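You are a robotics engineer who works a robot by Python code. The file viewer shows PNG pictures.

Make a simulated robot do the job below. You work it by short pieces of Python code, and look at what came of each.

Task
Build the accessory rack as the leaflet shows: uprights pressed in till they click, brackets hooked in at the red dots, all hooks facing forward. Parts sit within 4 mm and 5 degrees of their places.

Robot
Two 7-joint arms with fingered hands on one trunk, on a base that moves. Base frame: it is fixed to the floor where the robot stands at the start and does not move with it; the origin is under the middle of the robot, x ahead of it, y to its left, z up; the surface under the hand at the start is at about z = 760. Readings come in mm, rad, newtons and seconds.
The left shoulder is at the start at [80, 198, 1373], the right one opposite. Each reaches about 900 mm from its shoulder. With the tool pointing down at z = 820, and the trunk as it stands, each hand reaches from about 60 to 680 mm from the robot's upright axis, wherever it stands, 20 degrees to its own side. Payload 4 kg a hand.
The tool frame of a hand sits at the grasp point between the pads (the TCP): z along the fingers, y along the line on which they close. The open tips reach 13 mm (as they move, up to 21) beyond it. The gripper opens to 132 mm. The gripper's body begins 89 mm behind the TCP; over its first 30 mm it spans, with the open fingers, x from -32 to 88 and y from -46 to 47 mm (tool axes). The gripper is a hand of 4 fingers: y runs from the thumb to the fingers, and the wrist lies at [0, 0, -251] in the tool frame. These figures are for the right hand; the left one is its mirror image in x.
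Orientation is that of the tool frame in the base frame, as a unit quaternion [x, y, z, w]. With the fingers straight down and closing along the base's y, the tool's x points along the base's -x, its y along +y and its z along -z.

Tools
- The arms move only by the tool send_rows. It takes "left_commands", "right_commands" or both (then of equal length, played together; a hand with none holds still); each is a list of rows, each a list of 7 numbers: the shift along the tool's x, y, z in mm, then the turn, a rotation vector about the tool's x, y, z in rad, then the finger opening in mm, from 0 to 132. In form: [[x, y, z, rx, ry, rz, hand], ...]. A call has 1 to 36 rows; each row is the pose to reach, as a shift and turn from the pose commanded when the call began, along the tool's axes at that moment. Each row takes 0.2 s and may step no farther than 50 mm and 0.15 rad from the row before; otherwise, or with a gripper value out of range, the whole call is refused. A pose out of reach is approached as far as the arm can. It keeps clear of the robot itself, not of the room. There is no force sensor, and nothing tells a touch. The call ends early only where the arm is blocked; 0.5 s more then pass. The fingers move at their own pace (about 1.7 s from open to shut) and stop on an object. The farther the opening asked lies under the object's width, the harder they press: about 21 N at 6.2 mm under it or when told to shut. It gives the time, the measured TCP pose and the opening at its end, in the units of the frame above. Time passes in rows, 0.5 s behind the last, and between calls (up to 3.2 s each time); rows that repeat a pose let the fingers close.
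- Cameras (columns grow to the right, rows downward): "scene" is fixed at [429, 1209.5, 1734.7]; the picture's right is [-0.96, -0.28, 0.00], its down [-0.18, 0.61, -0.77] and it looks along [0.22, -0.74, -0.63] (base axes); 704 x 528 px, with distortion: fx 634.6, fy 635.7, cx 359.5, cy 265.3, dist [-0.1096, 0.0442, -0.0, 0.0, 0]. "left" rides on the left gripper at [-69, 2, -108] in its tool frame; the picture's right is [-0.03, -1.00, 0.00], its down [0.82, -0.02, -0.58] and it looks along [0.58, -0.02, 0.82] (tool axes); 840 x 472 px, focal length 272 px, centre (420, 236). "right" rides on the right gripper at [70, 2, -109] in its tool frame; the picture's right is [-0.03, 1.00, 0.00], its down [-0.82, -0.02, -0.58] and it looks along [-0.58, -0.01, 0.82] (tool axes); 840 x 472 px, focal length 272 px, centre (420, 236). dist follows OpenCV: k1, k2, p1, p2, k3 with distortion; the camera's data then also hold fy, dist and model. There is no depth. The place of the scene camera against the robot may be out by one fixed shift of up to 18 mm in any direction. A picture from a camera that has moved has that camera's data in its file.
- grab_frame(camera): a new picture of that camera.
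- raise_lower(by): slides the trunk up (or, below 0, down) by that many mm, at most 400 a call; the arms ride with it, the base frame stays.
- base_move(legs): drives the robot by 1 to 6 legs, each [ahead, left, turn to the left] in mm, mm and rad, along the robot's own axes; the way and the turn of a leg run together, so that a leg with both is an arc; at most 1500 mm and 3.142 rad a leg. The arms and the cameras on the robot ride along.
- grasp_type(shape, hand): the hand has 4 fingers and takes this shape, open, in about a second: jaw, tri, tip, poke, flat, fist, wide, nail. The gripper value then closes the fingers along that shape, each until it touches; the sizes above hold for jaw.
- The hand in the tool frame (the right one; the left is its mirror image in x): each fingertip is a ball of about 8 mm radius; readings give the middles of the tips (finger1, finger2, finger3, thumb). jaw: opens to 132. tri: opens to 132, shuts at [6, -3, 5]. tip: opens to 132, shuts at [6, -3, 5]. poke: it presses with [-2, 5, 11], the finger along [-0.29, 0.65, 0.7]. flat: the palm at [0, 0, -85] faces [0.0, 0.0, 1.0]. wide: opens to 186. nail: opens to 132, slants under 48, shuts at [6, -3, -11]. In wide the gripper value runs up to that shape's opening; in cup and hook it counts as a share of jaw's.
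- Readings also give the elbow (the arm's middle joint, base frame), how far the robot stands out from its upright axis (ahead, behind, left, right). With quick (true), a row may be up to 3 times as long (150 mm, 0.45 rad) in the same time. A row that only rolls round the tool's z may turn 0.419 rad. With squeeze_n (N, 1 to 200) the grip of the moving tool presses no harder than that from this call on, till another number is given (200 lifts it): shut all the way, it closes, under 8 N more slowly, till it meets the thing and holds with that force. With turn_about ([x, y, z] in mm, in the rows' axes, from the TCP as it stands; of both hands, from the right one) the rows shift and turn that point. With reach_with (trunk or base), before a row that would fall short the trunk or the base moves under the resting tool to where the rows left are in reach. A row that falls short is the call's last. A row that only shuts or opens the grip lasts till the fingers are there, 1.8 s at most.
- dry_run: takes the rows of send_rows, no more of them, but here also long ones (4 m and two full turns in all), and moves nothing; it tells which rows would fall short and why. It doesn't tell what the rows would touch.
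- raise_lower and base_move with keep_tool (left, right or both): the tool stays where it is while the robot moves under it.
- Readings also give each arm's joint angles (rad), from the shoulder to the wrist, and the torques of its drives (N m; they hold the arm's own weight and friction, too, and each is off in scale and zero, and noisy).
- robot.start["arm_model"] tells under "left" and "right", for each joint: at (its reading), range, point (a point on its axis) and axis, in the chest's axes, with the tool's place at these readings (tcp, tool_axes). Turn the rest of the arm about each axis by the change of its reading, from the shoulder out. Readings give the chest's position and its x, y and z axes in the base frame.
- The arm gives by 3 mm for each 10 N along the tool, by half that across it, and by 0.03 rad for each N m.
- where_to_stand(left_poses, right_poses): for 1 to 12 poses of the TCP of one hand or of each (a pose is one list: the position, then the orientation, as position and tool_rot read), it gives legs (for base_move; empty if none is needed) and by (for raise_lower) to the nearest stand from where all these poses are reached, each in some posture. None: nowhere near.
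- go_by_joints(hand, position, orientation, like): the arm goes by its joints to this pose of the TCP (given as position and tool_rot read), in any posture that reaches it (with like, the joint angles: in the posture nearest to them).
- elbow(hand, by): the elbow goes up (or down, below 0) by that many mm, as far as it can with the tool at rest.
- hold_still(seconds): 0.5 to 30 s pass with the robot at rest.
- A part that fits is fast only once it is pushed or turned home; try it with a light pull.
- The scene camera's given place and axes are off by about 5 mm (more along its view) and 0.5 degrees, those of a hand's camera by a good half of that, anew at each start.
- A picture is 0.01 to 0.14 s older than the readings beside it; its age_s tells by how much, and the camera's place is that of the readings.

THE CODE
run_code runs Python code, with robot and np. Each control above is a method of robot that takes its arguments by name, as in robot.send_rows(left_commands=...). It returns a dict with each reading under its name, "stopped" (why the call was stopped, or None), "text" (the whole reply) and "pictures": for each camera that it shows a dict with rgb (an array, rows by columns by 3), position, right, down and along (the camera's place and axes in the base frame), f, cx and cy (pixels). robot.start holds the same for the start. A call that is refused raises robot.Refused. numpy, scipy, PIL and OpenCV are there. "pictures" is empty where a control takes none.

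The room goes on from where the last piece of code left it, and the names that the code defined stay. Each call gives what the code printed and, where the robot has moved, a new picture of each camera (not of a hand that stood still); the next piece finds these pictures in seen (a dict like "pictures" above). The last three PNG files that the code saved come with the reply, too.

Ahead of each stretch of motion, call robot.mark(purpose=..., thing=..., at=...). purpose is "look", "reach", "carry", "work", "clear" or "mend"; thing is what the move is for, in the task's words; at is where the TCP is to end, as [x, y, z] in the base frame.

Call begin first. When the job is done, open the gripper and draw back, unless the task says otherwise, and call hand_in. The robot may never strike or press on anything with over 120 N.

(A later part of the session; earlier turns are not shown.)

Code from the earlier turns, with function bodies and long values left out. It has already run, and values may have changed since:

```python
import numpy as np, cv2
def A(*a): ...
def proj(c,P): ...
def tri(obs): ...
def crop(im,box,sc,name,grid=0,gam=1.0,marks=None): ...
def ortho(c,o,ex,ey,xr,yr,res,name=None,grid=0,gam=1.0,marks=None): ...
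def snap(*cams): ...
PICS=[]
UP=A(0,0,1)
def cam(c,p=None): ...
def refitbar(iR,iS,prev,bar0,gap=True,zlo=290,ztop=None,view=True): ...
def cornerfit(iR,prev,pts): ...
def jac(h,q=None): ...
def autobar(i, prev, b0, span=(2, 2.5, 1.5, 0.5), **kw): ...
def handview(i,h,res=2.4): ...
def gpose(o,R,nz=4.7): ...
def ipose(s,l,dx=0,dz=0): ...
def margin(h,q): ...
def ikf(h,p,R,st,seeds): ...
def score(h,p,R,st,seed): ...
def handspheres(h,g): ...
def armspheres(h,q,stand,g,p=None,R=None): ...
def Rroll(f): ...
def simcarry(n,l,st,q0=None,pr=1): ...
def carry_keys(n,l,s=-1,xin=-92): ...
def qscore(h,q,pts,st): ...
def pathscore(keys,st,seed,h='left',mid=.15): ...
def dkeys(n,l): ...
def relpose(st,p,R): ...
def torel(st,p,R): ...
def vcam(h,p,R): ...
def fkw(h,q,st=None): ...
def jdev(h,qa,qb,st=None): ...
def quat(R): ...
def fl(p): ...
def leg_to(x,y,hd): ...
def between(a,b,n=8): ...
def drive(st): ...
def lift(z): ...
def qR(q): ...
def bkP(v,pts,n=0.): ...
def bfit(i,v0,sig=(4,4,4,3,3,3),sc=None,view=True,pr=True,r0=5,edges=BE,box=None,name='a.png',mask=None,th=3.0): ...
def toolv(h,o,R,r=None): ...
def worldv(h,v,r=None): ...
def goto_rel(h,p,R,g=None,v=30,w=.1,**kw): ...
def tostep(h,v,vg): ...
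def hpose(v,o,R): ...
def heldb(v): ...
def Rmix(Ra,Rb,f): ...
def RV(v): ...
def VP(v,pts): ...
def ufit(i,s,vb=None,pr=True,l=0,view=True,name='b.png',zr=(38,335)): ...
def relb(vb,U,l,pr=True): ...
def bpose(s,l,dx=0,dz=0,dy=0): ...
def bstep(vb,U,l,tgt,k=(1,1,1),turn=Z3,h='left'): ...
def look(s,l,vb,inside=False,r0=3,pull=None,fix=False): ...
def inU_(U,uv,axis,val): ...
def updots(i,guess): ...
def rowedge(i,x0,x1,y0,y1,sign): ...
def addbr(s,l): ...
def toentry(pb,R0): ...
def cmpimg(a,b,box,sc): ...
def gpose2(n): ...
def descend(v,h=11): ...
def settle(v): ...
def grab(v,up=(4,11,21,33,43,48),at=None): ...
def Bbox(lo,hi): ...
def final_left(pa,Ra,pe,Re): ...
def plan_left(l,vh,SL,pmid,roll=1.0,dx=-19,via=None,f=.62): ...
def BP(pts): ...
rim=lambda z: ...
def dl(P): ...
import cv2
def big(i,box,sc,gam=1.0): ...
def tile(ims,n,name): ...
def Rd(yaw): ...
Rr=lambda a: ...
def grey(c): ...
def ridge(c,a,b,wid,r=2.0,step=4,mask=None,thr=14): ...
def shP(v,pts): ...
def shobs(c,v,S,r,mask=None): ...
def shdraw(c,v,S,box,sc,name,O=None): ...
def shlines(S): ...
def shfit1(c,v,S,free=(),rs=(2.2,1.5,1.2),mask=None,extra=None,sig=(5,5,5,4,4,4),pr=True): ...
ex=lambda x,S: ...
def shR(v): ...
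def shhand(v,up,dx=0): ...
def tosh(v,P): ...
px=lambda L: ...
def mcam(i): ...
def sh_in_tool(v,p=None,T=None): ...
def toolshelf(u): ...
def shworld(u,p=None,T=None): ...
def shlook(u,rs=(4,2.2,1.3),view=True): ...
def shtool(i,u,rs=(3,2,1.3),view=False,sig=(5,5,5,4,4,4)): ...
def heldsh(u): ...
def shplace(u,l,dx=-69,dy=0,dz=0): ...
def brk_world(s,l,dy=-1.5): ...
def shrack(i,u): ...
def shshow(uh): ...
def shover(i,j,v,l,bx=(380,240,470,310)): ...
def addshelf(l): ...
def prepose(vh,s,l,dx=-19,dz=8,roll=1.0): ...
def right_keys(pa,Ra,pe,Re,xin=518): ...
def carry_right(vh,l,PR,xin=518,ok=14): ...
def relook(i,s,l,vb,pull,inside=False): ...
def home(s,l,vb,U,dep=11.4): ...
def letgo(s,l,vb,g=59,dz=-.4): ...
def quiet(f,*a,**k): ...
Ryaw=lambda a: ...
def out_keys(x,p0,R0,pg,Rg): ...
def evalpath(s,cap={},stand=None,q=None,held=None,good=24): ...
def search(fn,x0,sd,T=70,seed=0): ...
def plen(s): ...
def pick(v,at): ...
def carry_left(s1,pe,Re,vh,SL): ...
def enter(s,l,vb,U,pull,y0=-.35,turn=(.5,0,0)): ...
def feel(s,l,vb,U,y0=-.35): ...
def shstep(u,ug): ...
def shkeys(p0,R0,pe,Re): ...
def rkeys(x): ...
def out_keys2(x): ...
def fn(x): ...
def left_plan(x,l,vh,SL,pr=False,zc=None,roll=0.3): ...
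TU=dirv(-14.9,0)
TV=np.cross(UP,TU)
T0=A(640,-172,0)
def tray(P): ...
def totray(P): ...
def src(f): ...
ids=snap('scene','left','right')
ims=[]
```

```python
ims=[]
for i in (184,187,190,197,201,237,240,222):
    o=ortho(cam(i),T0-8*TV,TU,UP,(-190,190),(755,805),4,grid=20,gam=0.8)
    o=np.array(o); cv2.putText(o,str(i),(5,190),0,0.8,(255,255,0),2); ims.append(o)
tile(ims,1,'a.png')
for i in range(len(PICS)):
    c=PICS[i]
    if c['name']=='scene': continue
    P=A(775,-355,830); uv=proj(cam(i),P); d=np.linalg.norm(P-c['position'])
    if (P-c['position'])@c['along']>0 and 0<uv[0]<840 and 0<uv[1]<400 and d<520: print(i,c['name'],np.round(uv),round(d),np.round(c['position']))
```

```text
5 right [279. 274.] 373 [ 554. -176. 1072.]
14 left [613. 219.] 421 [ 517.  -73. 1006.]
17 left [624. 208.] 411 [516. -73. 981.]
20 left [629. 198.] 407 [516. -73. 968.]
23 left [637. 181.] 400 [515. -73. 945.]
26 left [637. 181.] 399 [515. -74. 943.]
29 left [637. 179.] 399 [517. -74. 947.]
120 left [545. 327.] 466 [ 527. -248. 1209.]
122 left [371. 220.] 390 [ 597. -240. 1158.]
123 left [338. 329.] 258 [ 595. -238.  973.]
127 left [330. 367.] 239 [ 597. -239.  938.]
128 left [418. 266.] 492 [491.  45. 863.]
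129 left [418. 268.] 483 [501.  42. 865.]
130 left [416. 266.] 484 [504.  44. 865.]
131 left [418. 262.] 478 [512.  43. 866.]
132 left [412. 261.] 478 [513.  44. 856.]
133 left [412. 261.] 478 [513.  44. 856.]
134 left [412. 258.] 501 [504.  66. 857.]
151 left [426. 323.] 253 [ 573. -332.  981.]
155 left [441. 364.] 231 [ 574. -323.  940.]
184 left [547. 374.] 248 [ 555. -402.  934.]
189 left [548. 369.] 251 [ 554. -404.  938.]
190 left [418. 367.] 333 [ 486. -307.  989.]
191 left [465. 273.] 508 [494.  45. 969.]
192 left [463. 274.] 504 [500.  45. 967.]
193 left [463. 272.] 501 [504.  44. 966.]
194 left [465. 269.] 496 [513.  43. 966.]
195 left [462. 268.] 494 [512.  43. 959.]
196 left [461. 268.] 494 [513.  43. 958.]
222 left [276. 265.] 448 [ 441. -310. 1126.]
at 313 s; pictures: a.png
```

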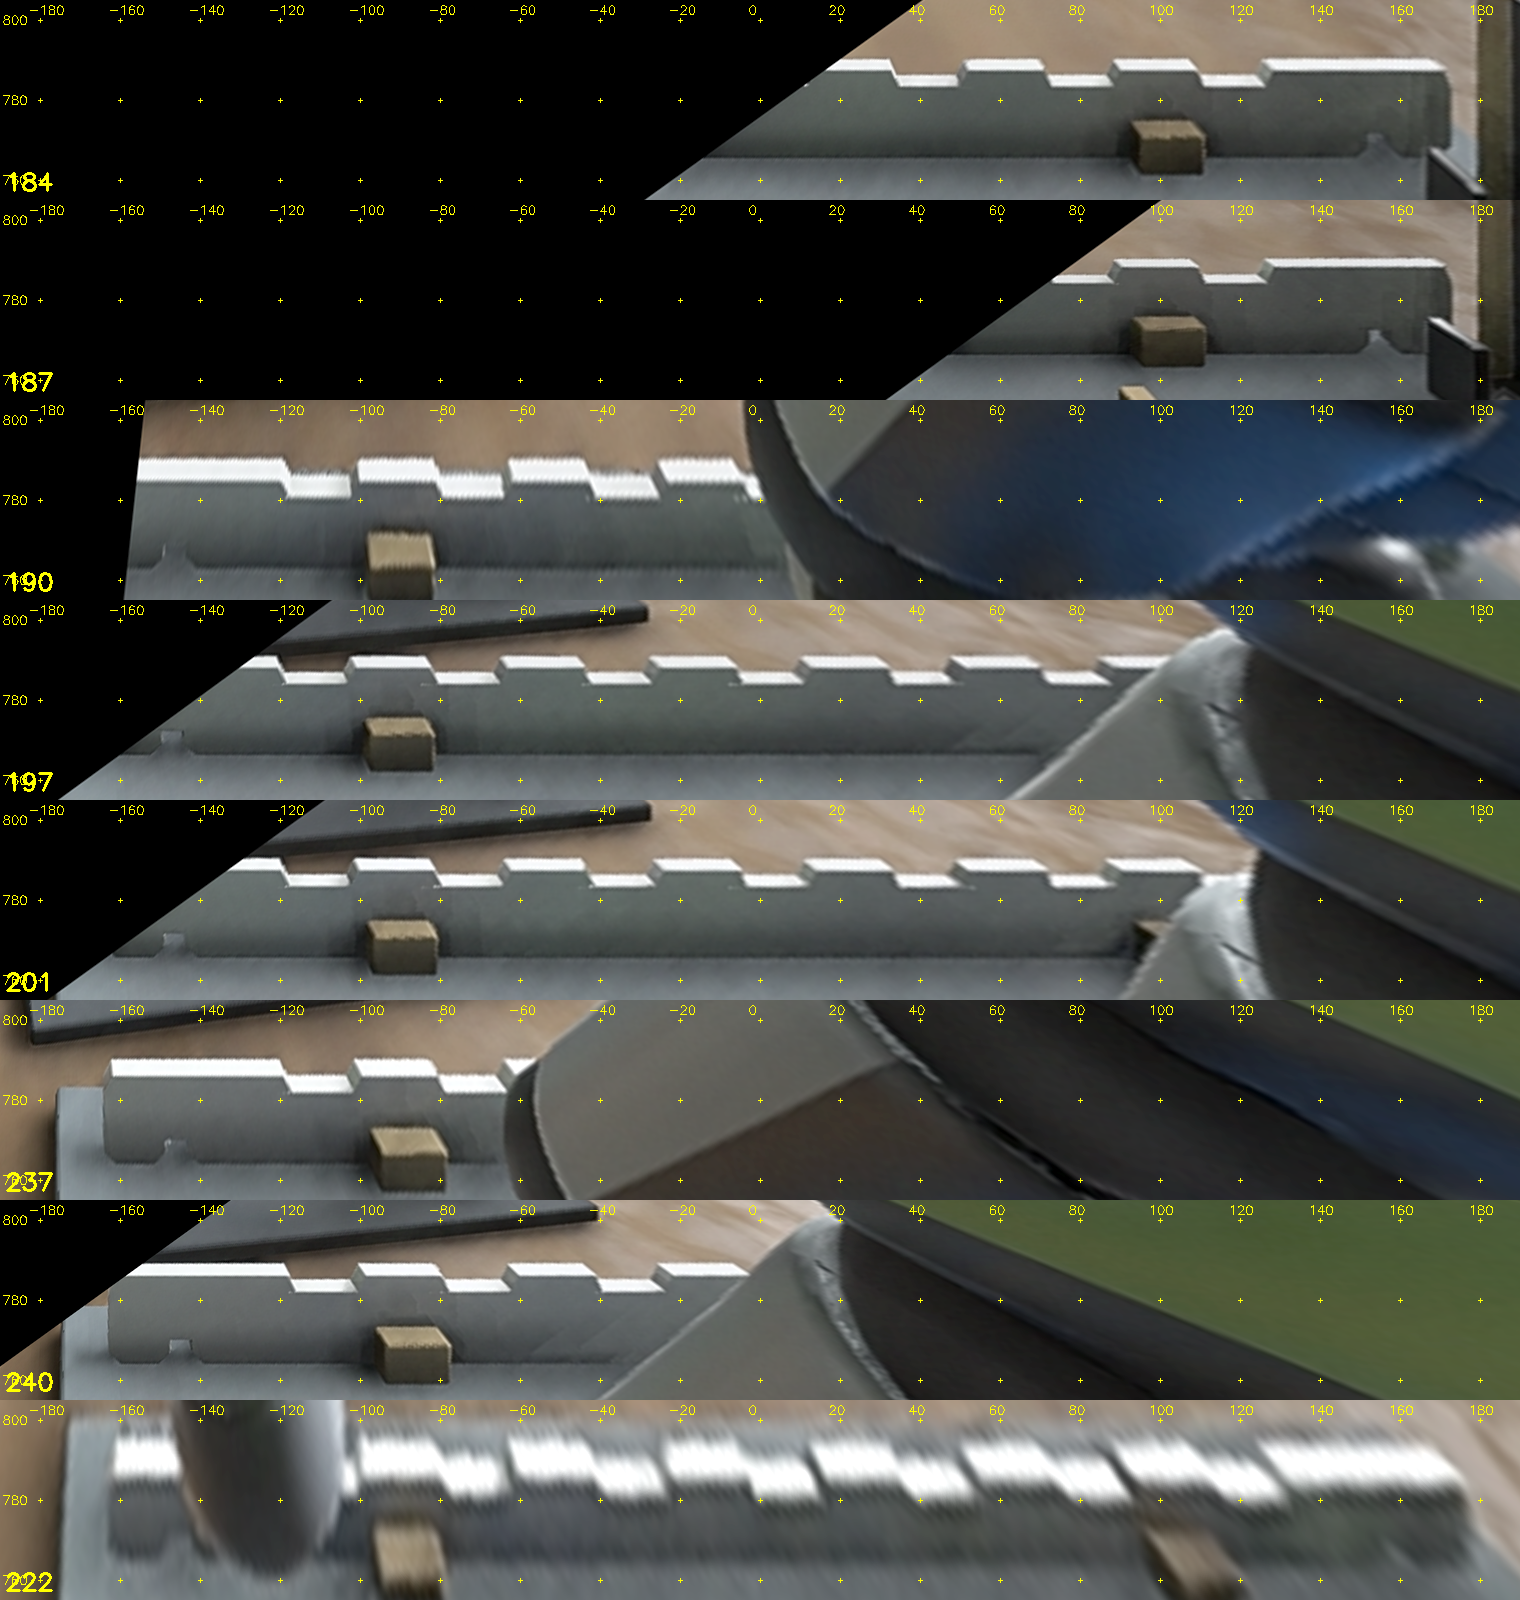

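```python
tile([big(i,(0,0,840,472),1,0.6) for i in (5,122,123,151,127,155,14,29)],2,'a.png')
tile([big(184,(340,260,720,380),4,0.55),big(187,(340,260,760,400),4,0.55),big(190,(300,280,540,380),6,0.55)],1,'b.png')
```

```text
at 313 s; pictures: a.png, b.png
```

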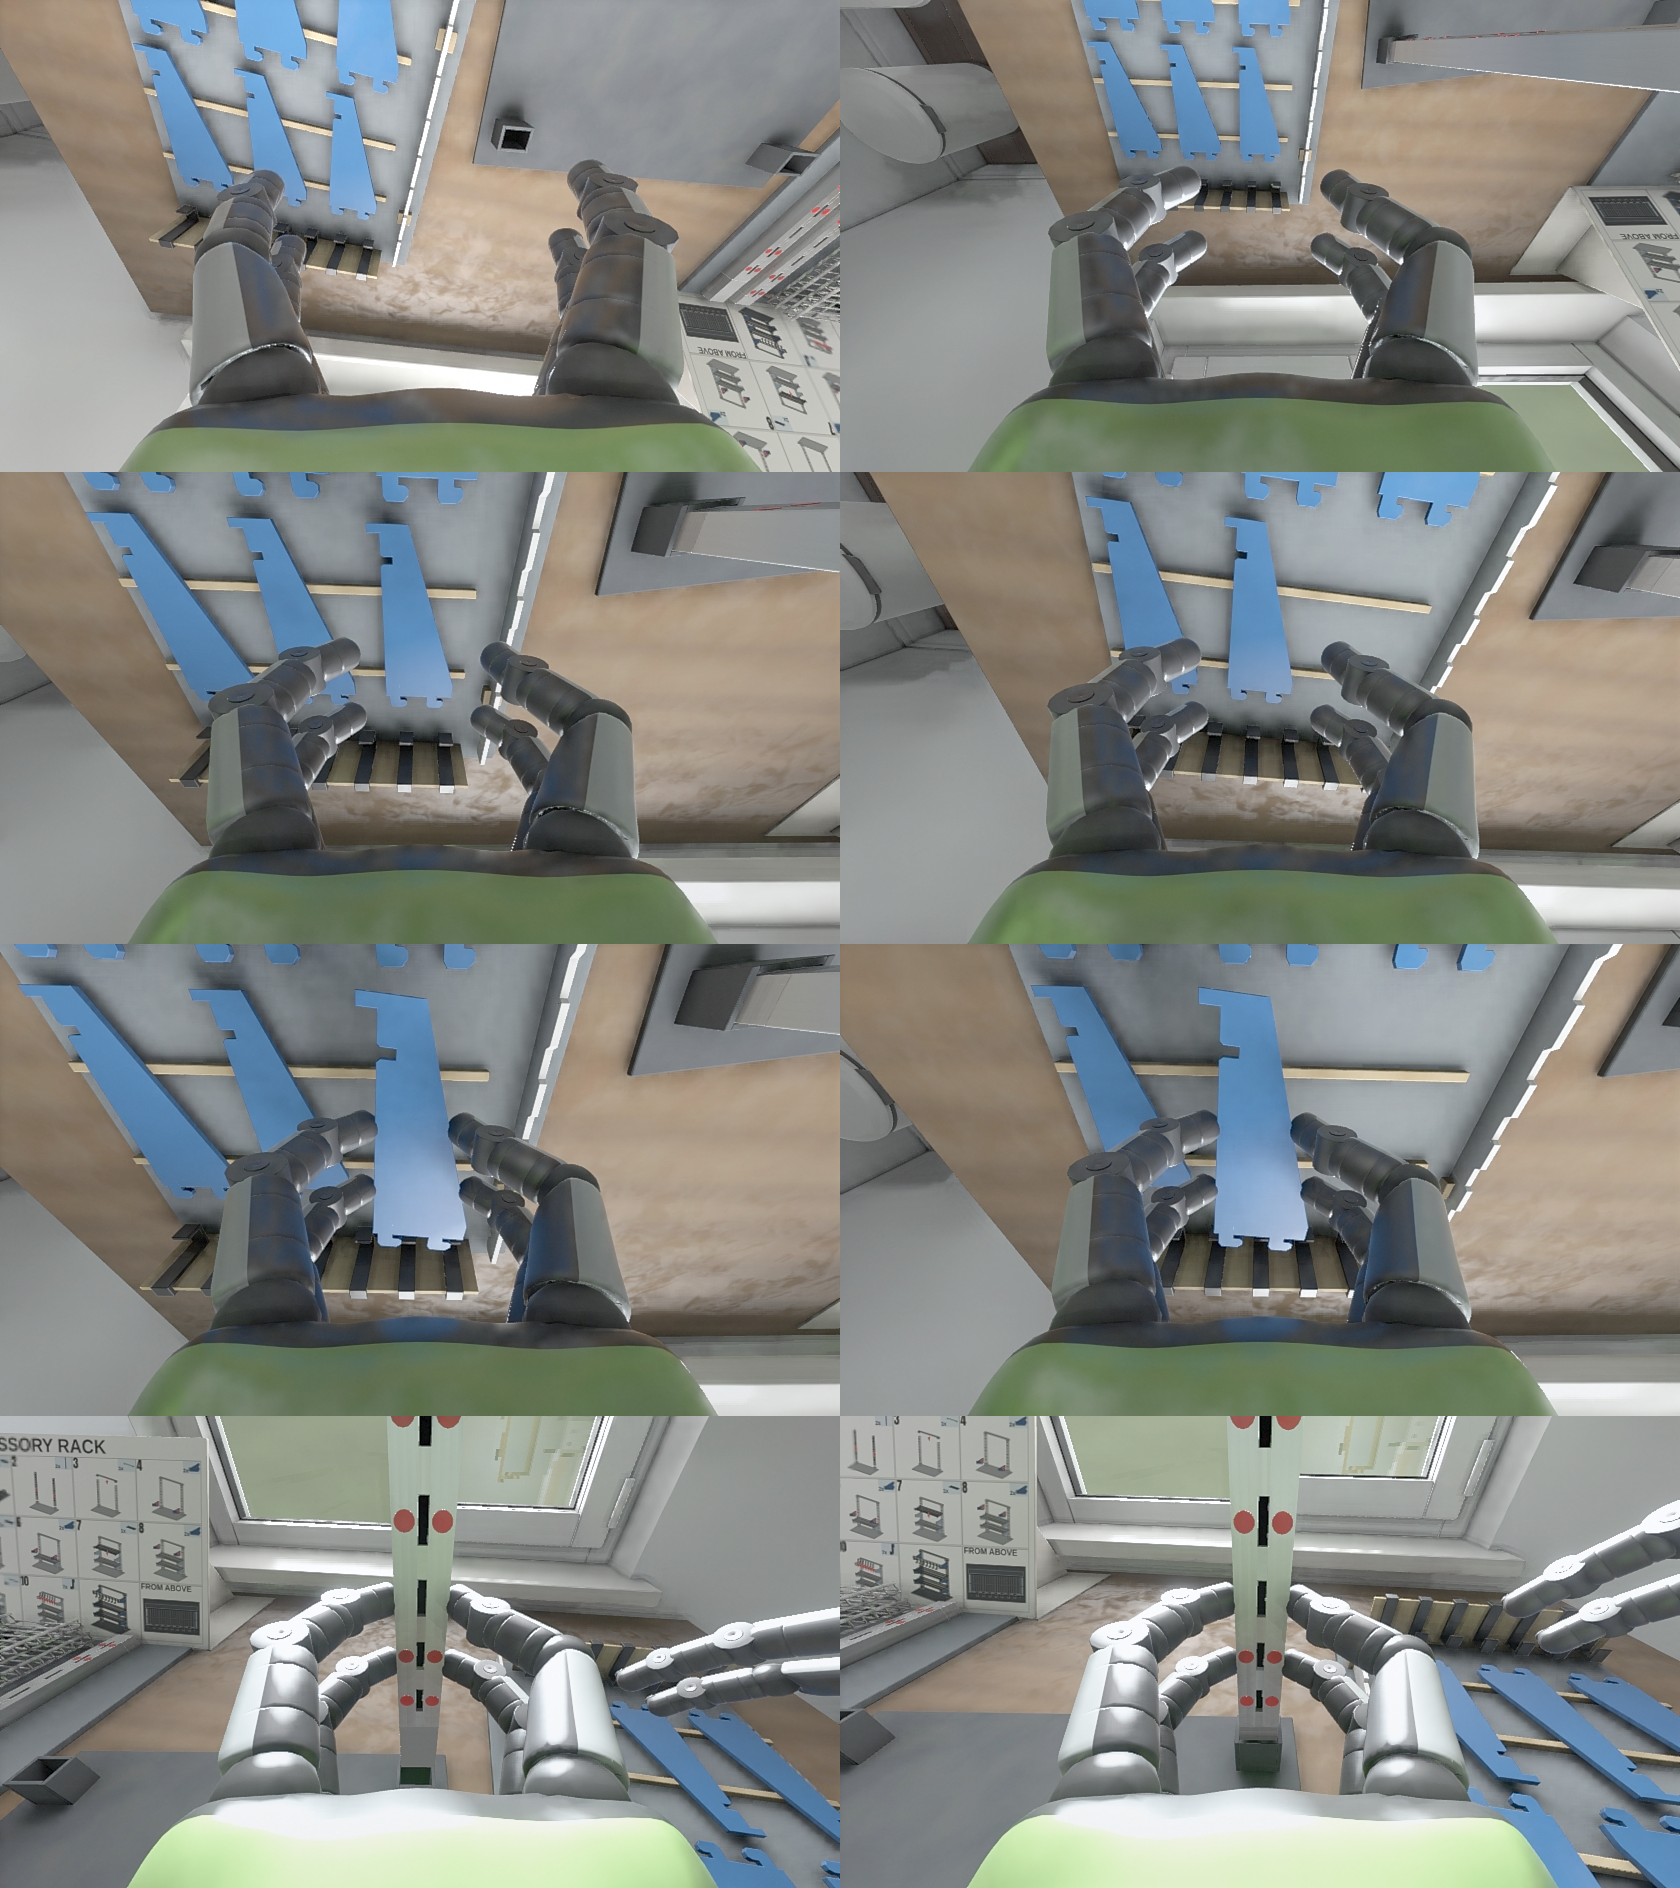

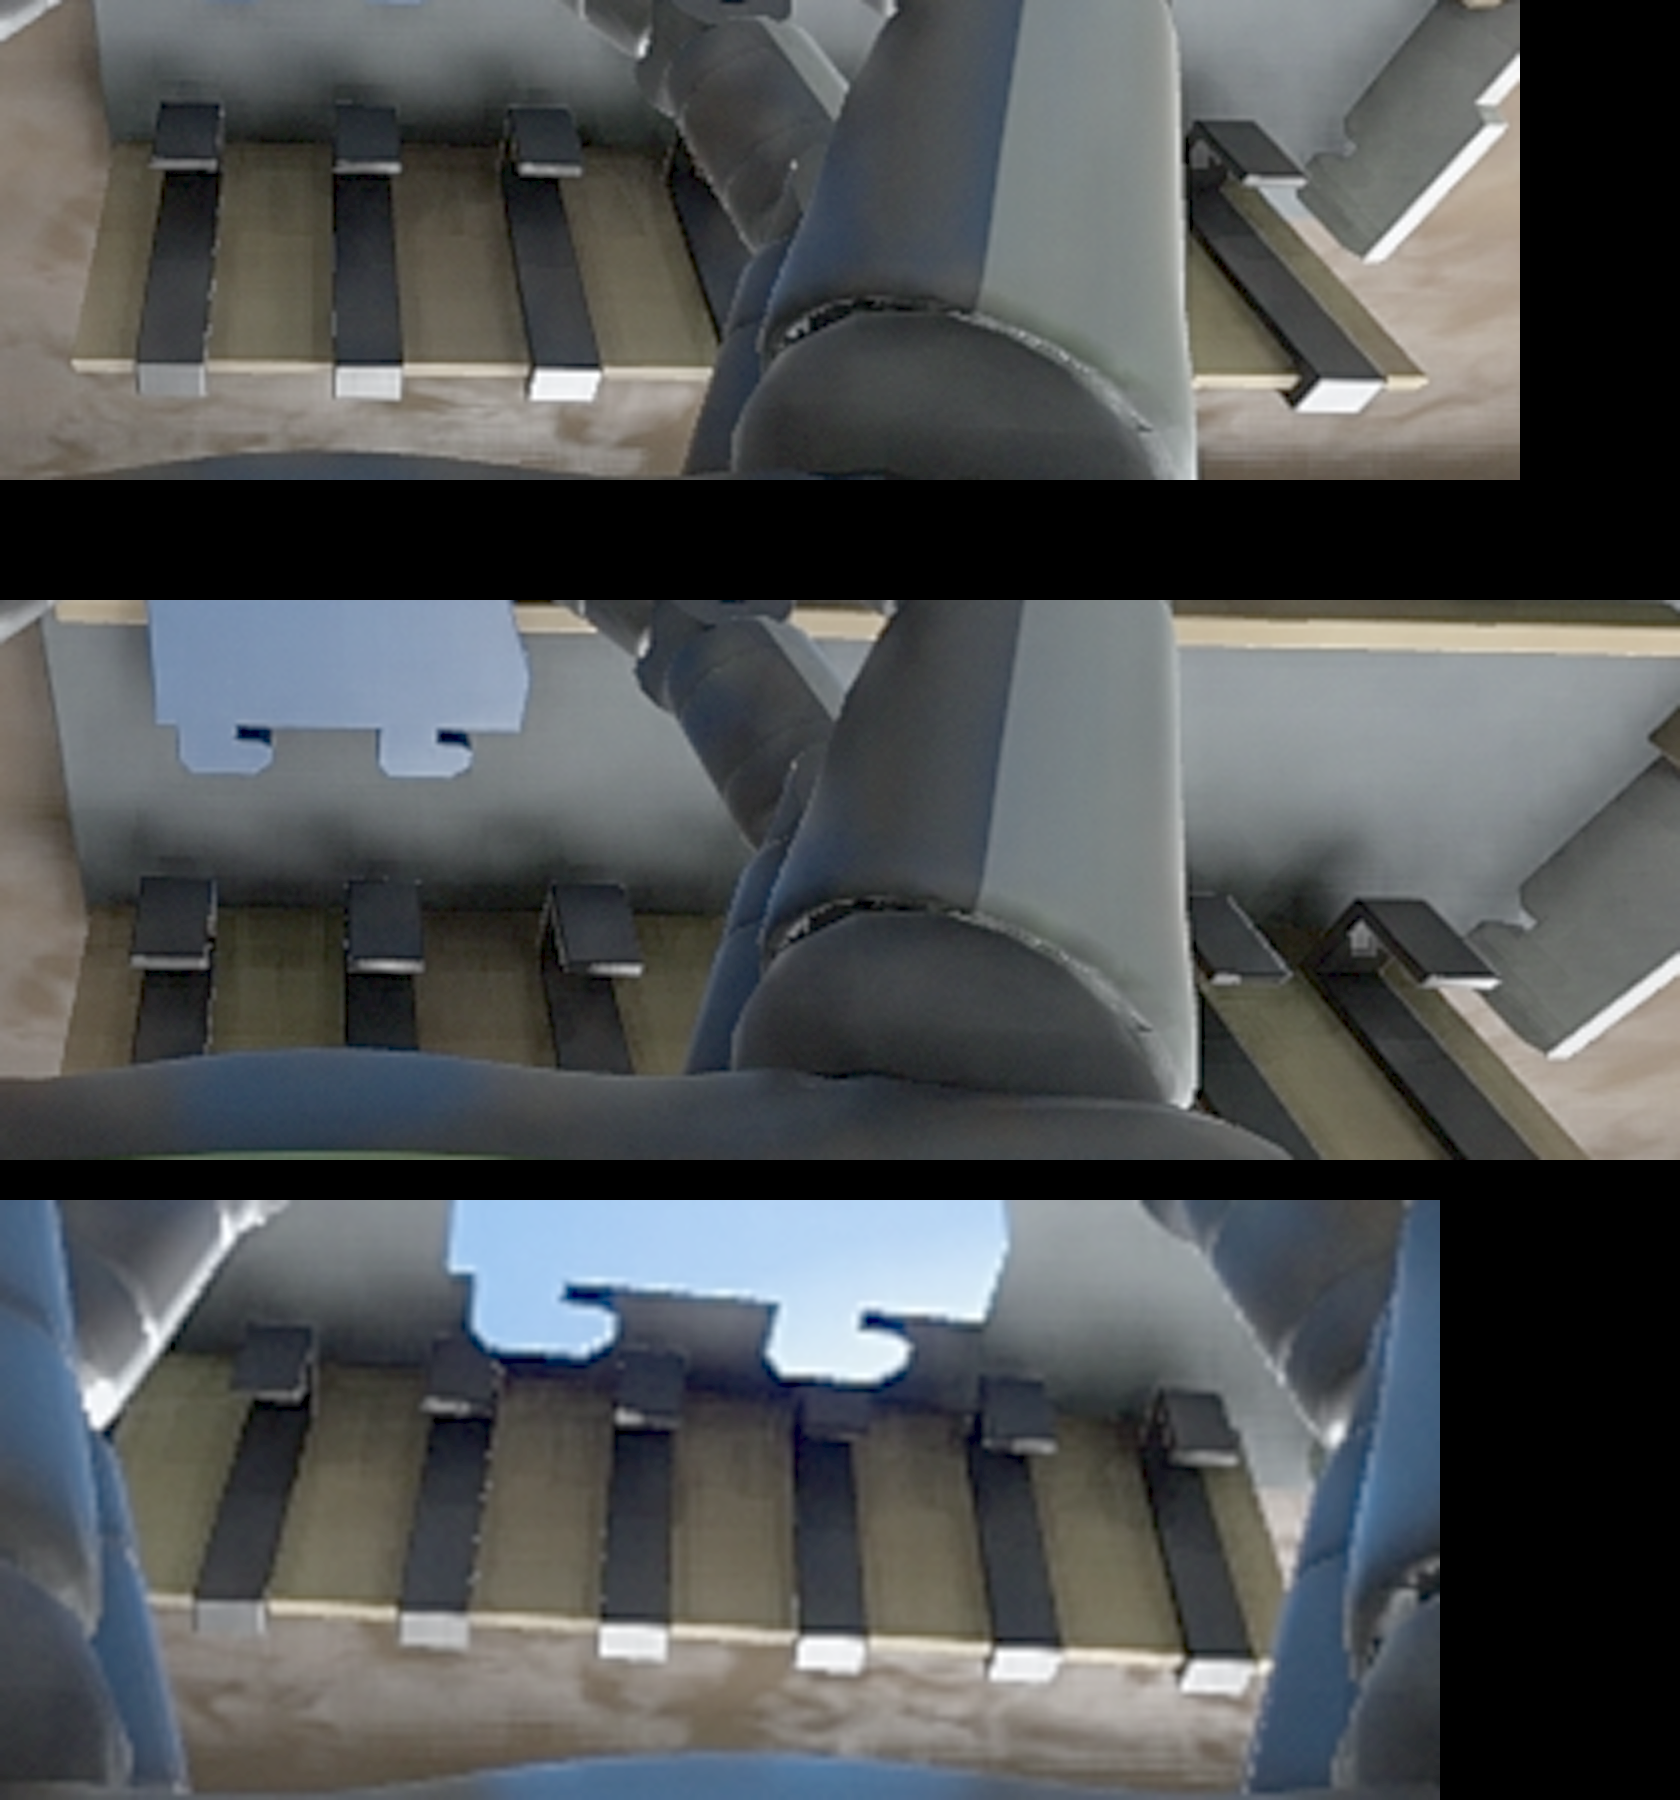

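```python
crop(cam(184)['rgb'],(630,280,705,372),14,'a.png',grid=10,gam=0.5)
crop(cam(127)['rgb'],(135,268,225,360),14,'b.png',grid=10,gam=0.5)
crop(cam(123)['rgb'],(380,245,480,330),14,'c.png',grid=10,gam=0.5)
```

```text
at 313 s; pictures: a.png, b.png, c.png
```

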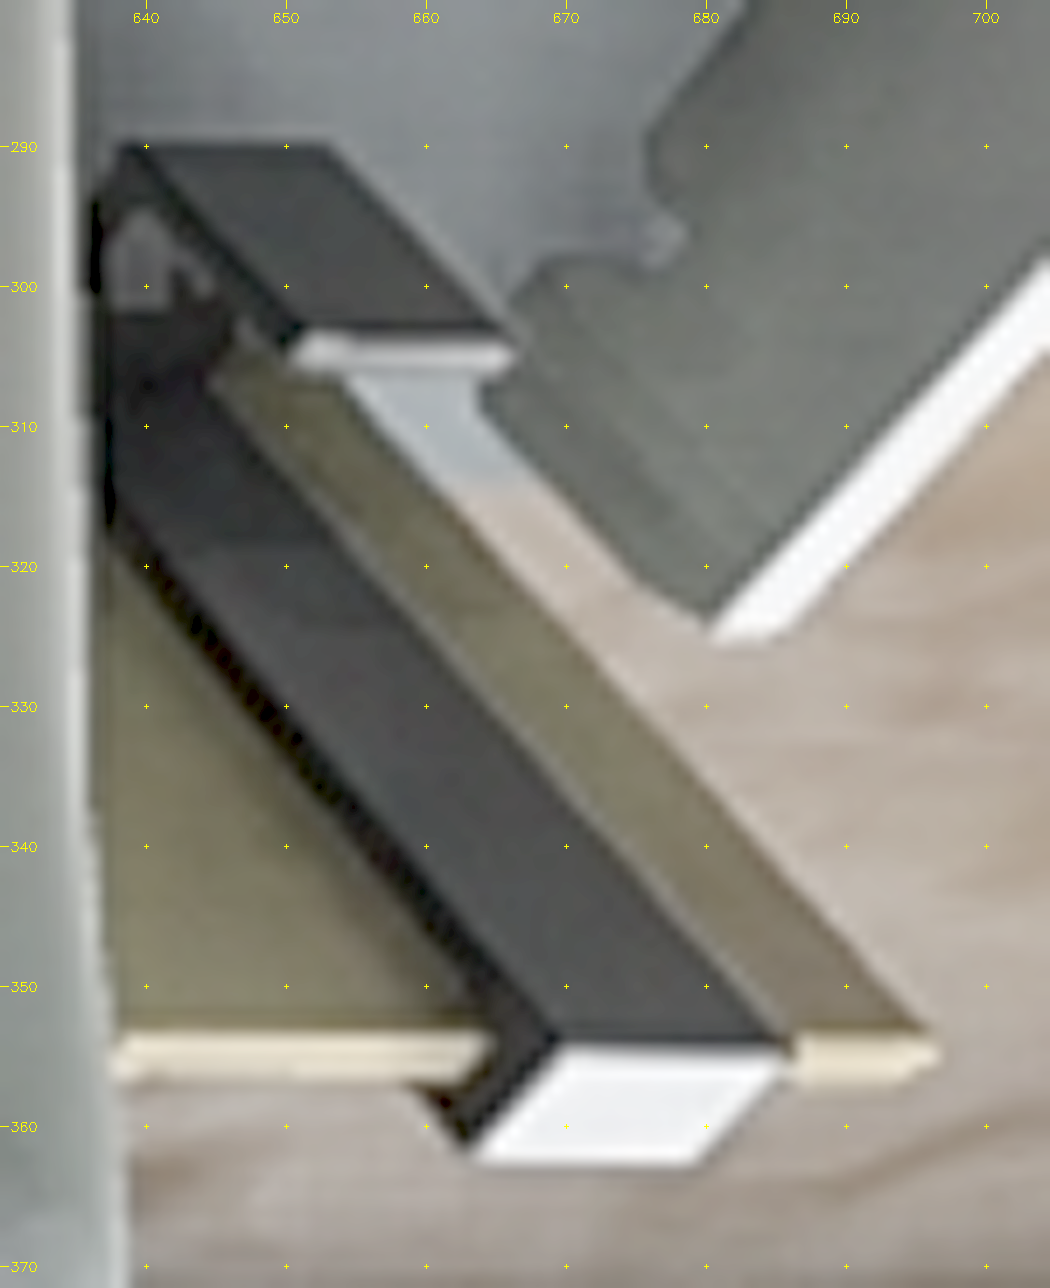

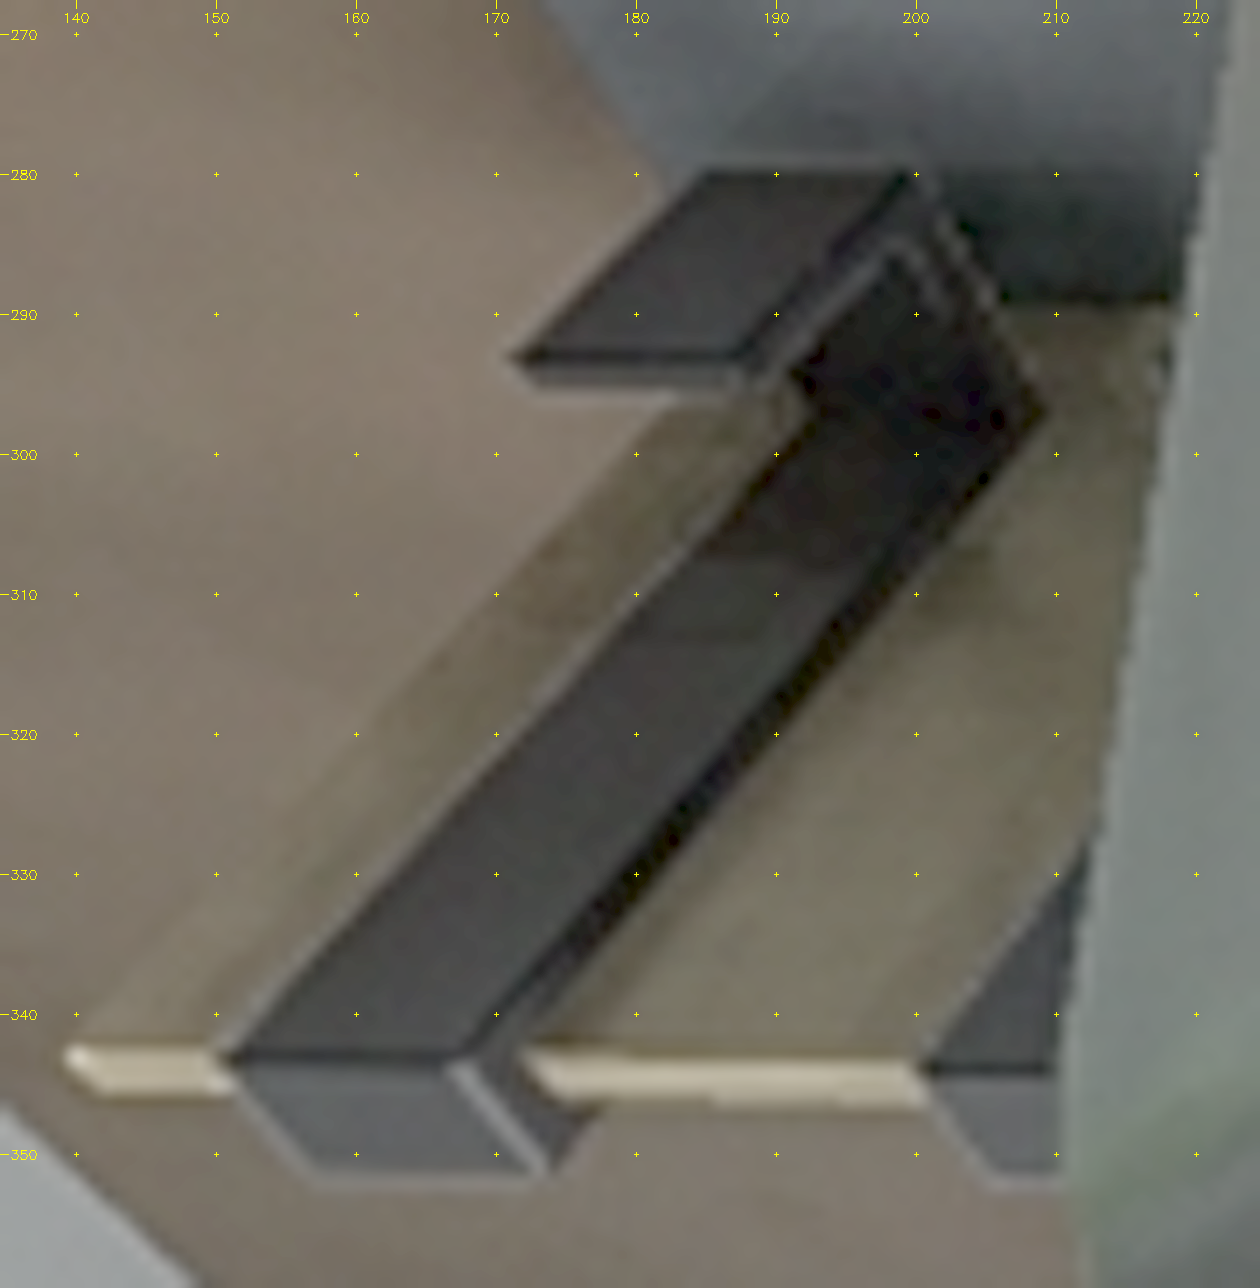

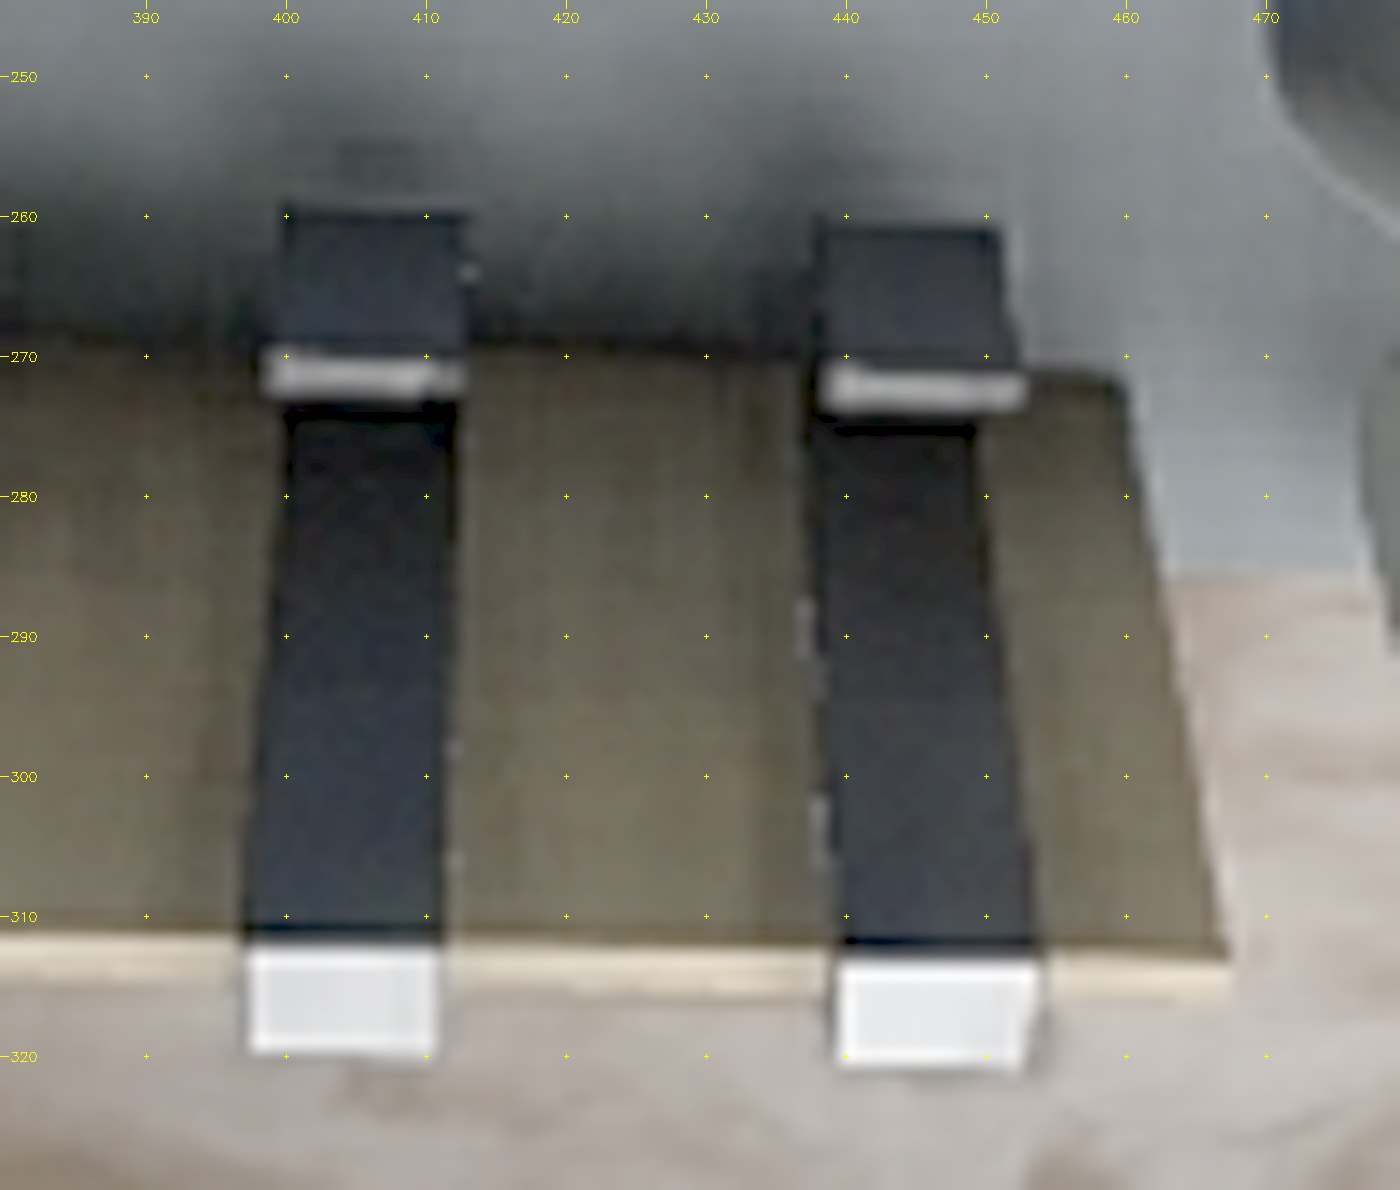

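```python
pts={'topFR':[(184,(669.3,354.3)),(123,(439.3,313.0))],'topFL':[(184,(685.8,354.8)),(123,(454,313.3))],
'topBR':[(184,(663.2,362.6)),(123,(439.2,320.8))],'topBL':[(184,(679.4,362.8)),(123,(452.6,321))],
'tipFR':[(184,(651.4,303.4)),(123,(438.5,270.9))],'tipFL':[(184,(666.5,303.8)),(123,(452.8,271.2))],
'botFR':[(184,(638.8,289.6)),(123,(438.2,260.5))],'botFL':[(184,(653,289.8)),(123,(451.2,260.8))],
'boardFL':[(184,(696.8,353.7)),(123,(467.8,313.2))]}
for k,o in pts.items():
    r_=tri([(cam(i),A(uv)-0.5) for i,uv in o]); P=r_[0] if isinstance(r_,tuple) else r_
    print(k,np.round(totray(P),1))
```

```text
topFR [158.3 -53.7 824.4]
topFL [158.6 -41.  824.3]
topBR [168.5 -53.1 824.8]
topBL [167.7 -41.3 825.3]
tipFR [139.3 -54.  791.7]
tipFL [140.1 -40.7 790.9]
botFR [140.  -53.4 775.9]
botFL [140.2 -40.7 775.5]
boardFL [161.6 -28.1 821.3]
at 313 s; pictures: none, as the robot has not moved
```

```python
ims=[]
for i in (184,187,189):
    o=ortho(cam(i),T0-53.5*TV,TU,UP,(130,180),(765,835),10,grid=5,gam=0.45); ims.append(np.array(o))
for i in (123,127,5):
    o=ortho(cam(i),T0-(41+6*36)*TV,TU,UP,(130,180),(765,835),10,grid=5,gam=0.45); ims.append(np.array(o))
tile(ims,3,'a.png')
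ims=[]
for i in (184,189,190,123,127,151,155,29):
    o=ortho(cam(i),T0+824.5*UP,-TV,TU,(10,300),(150,180),5,grid=10,gam=0.7); ims.append(np.array(o))
tile(ims,1,'b.png')
```

```text
at 313 s; pictures: a.png, b.png
```

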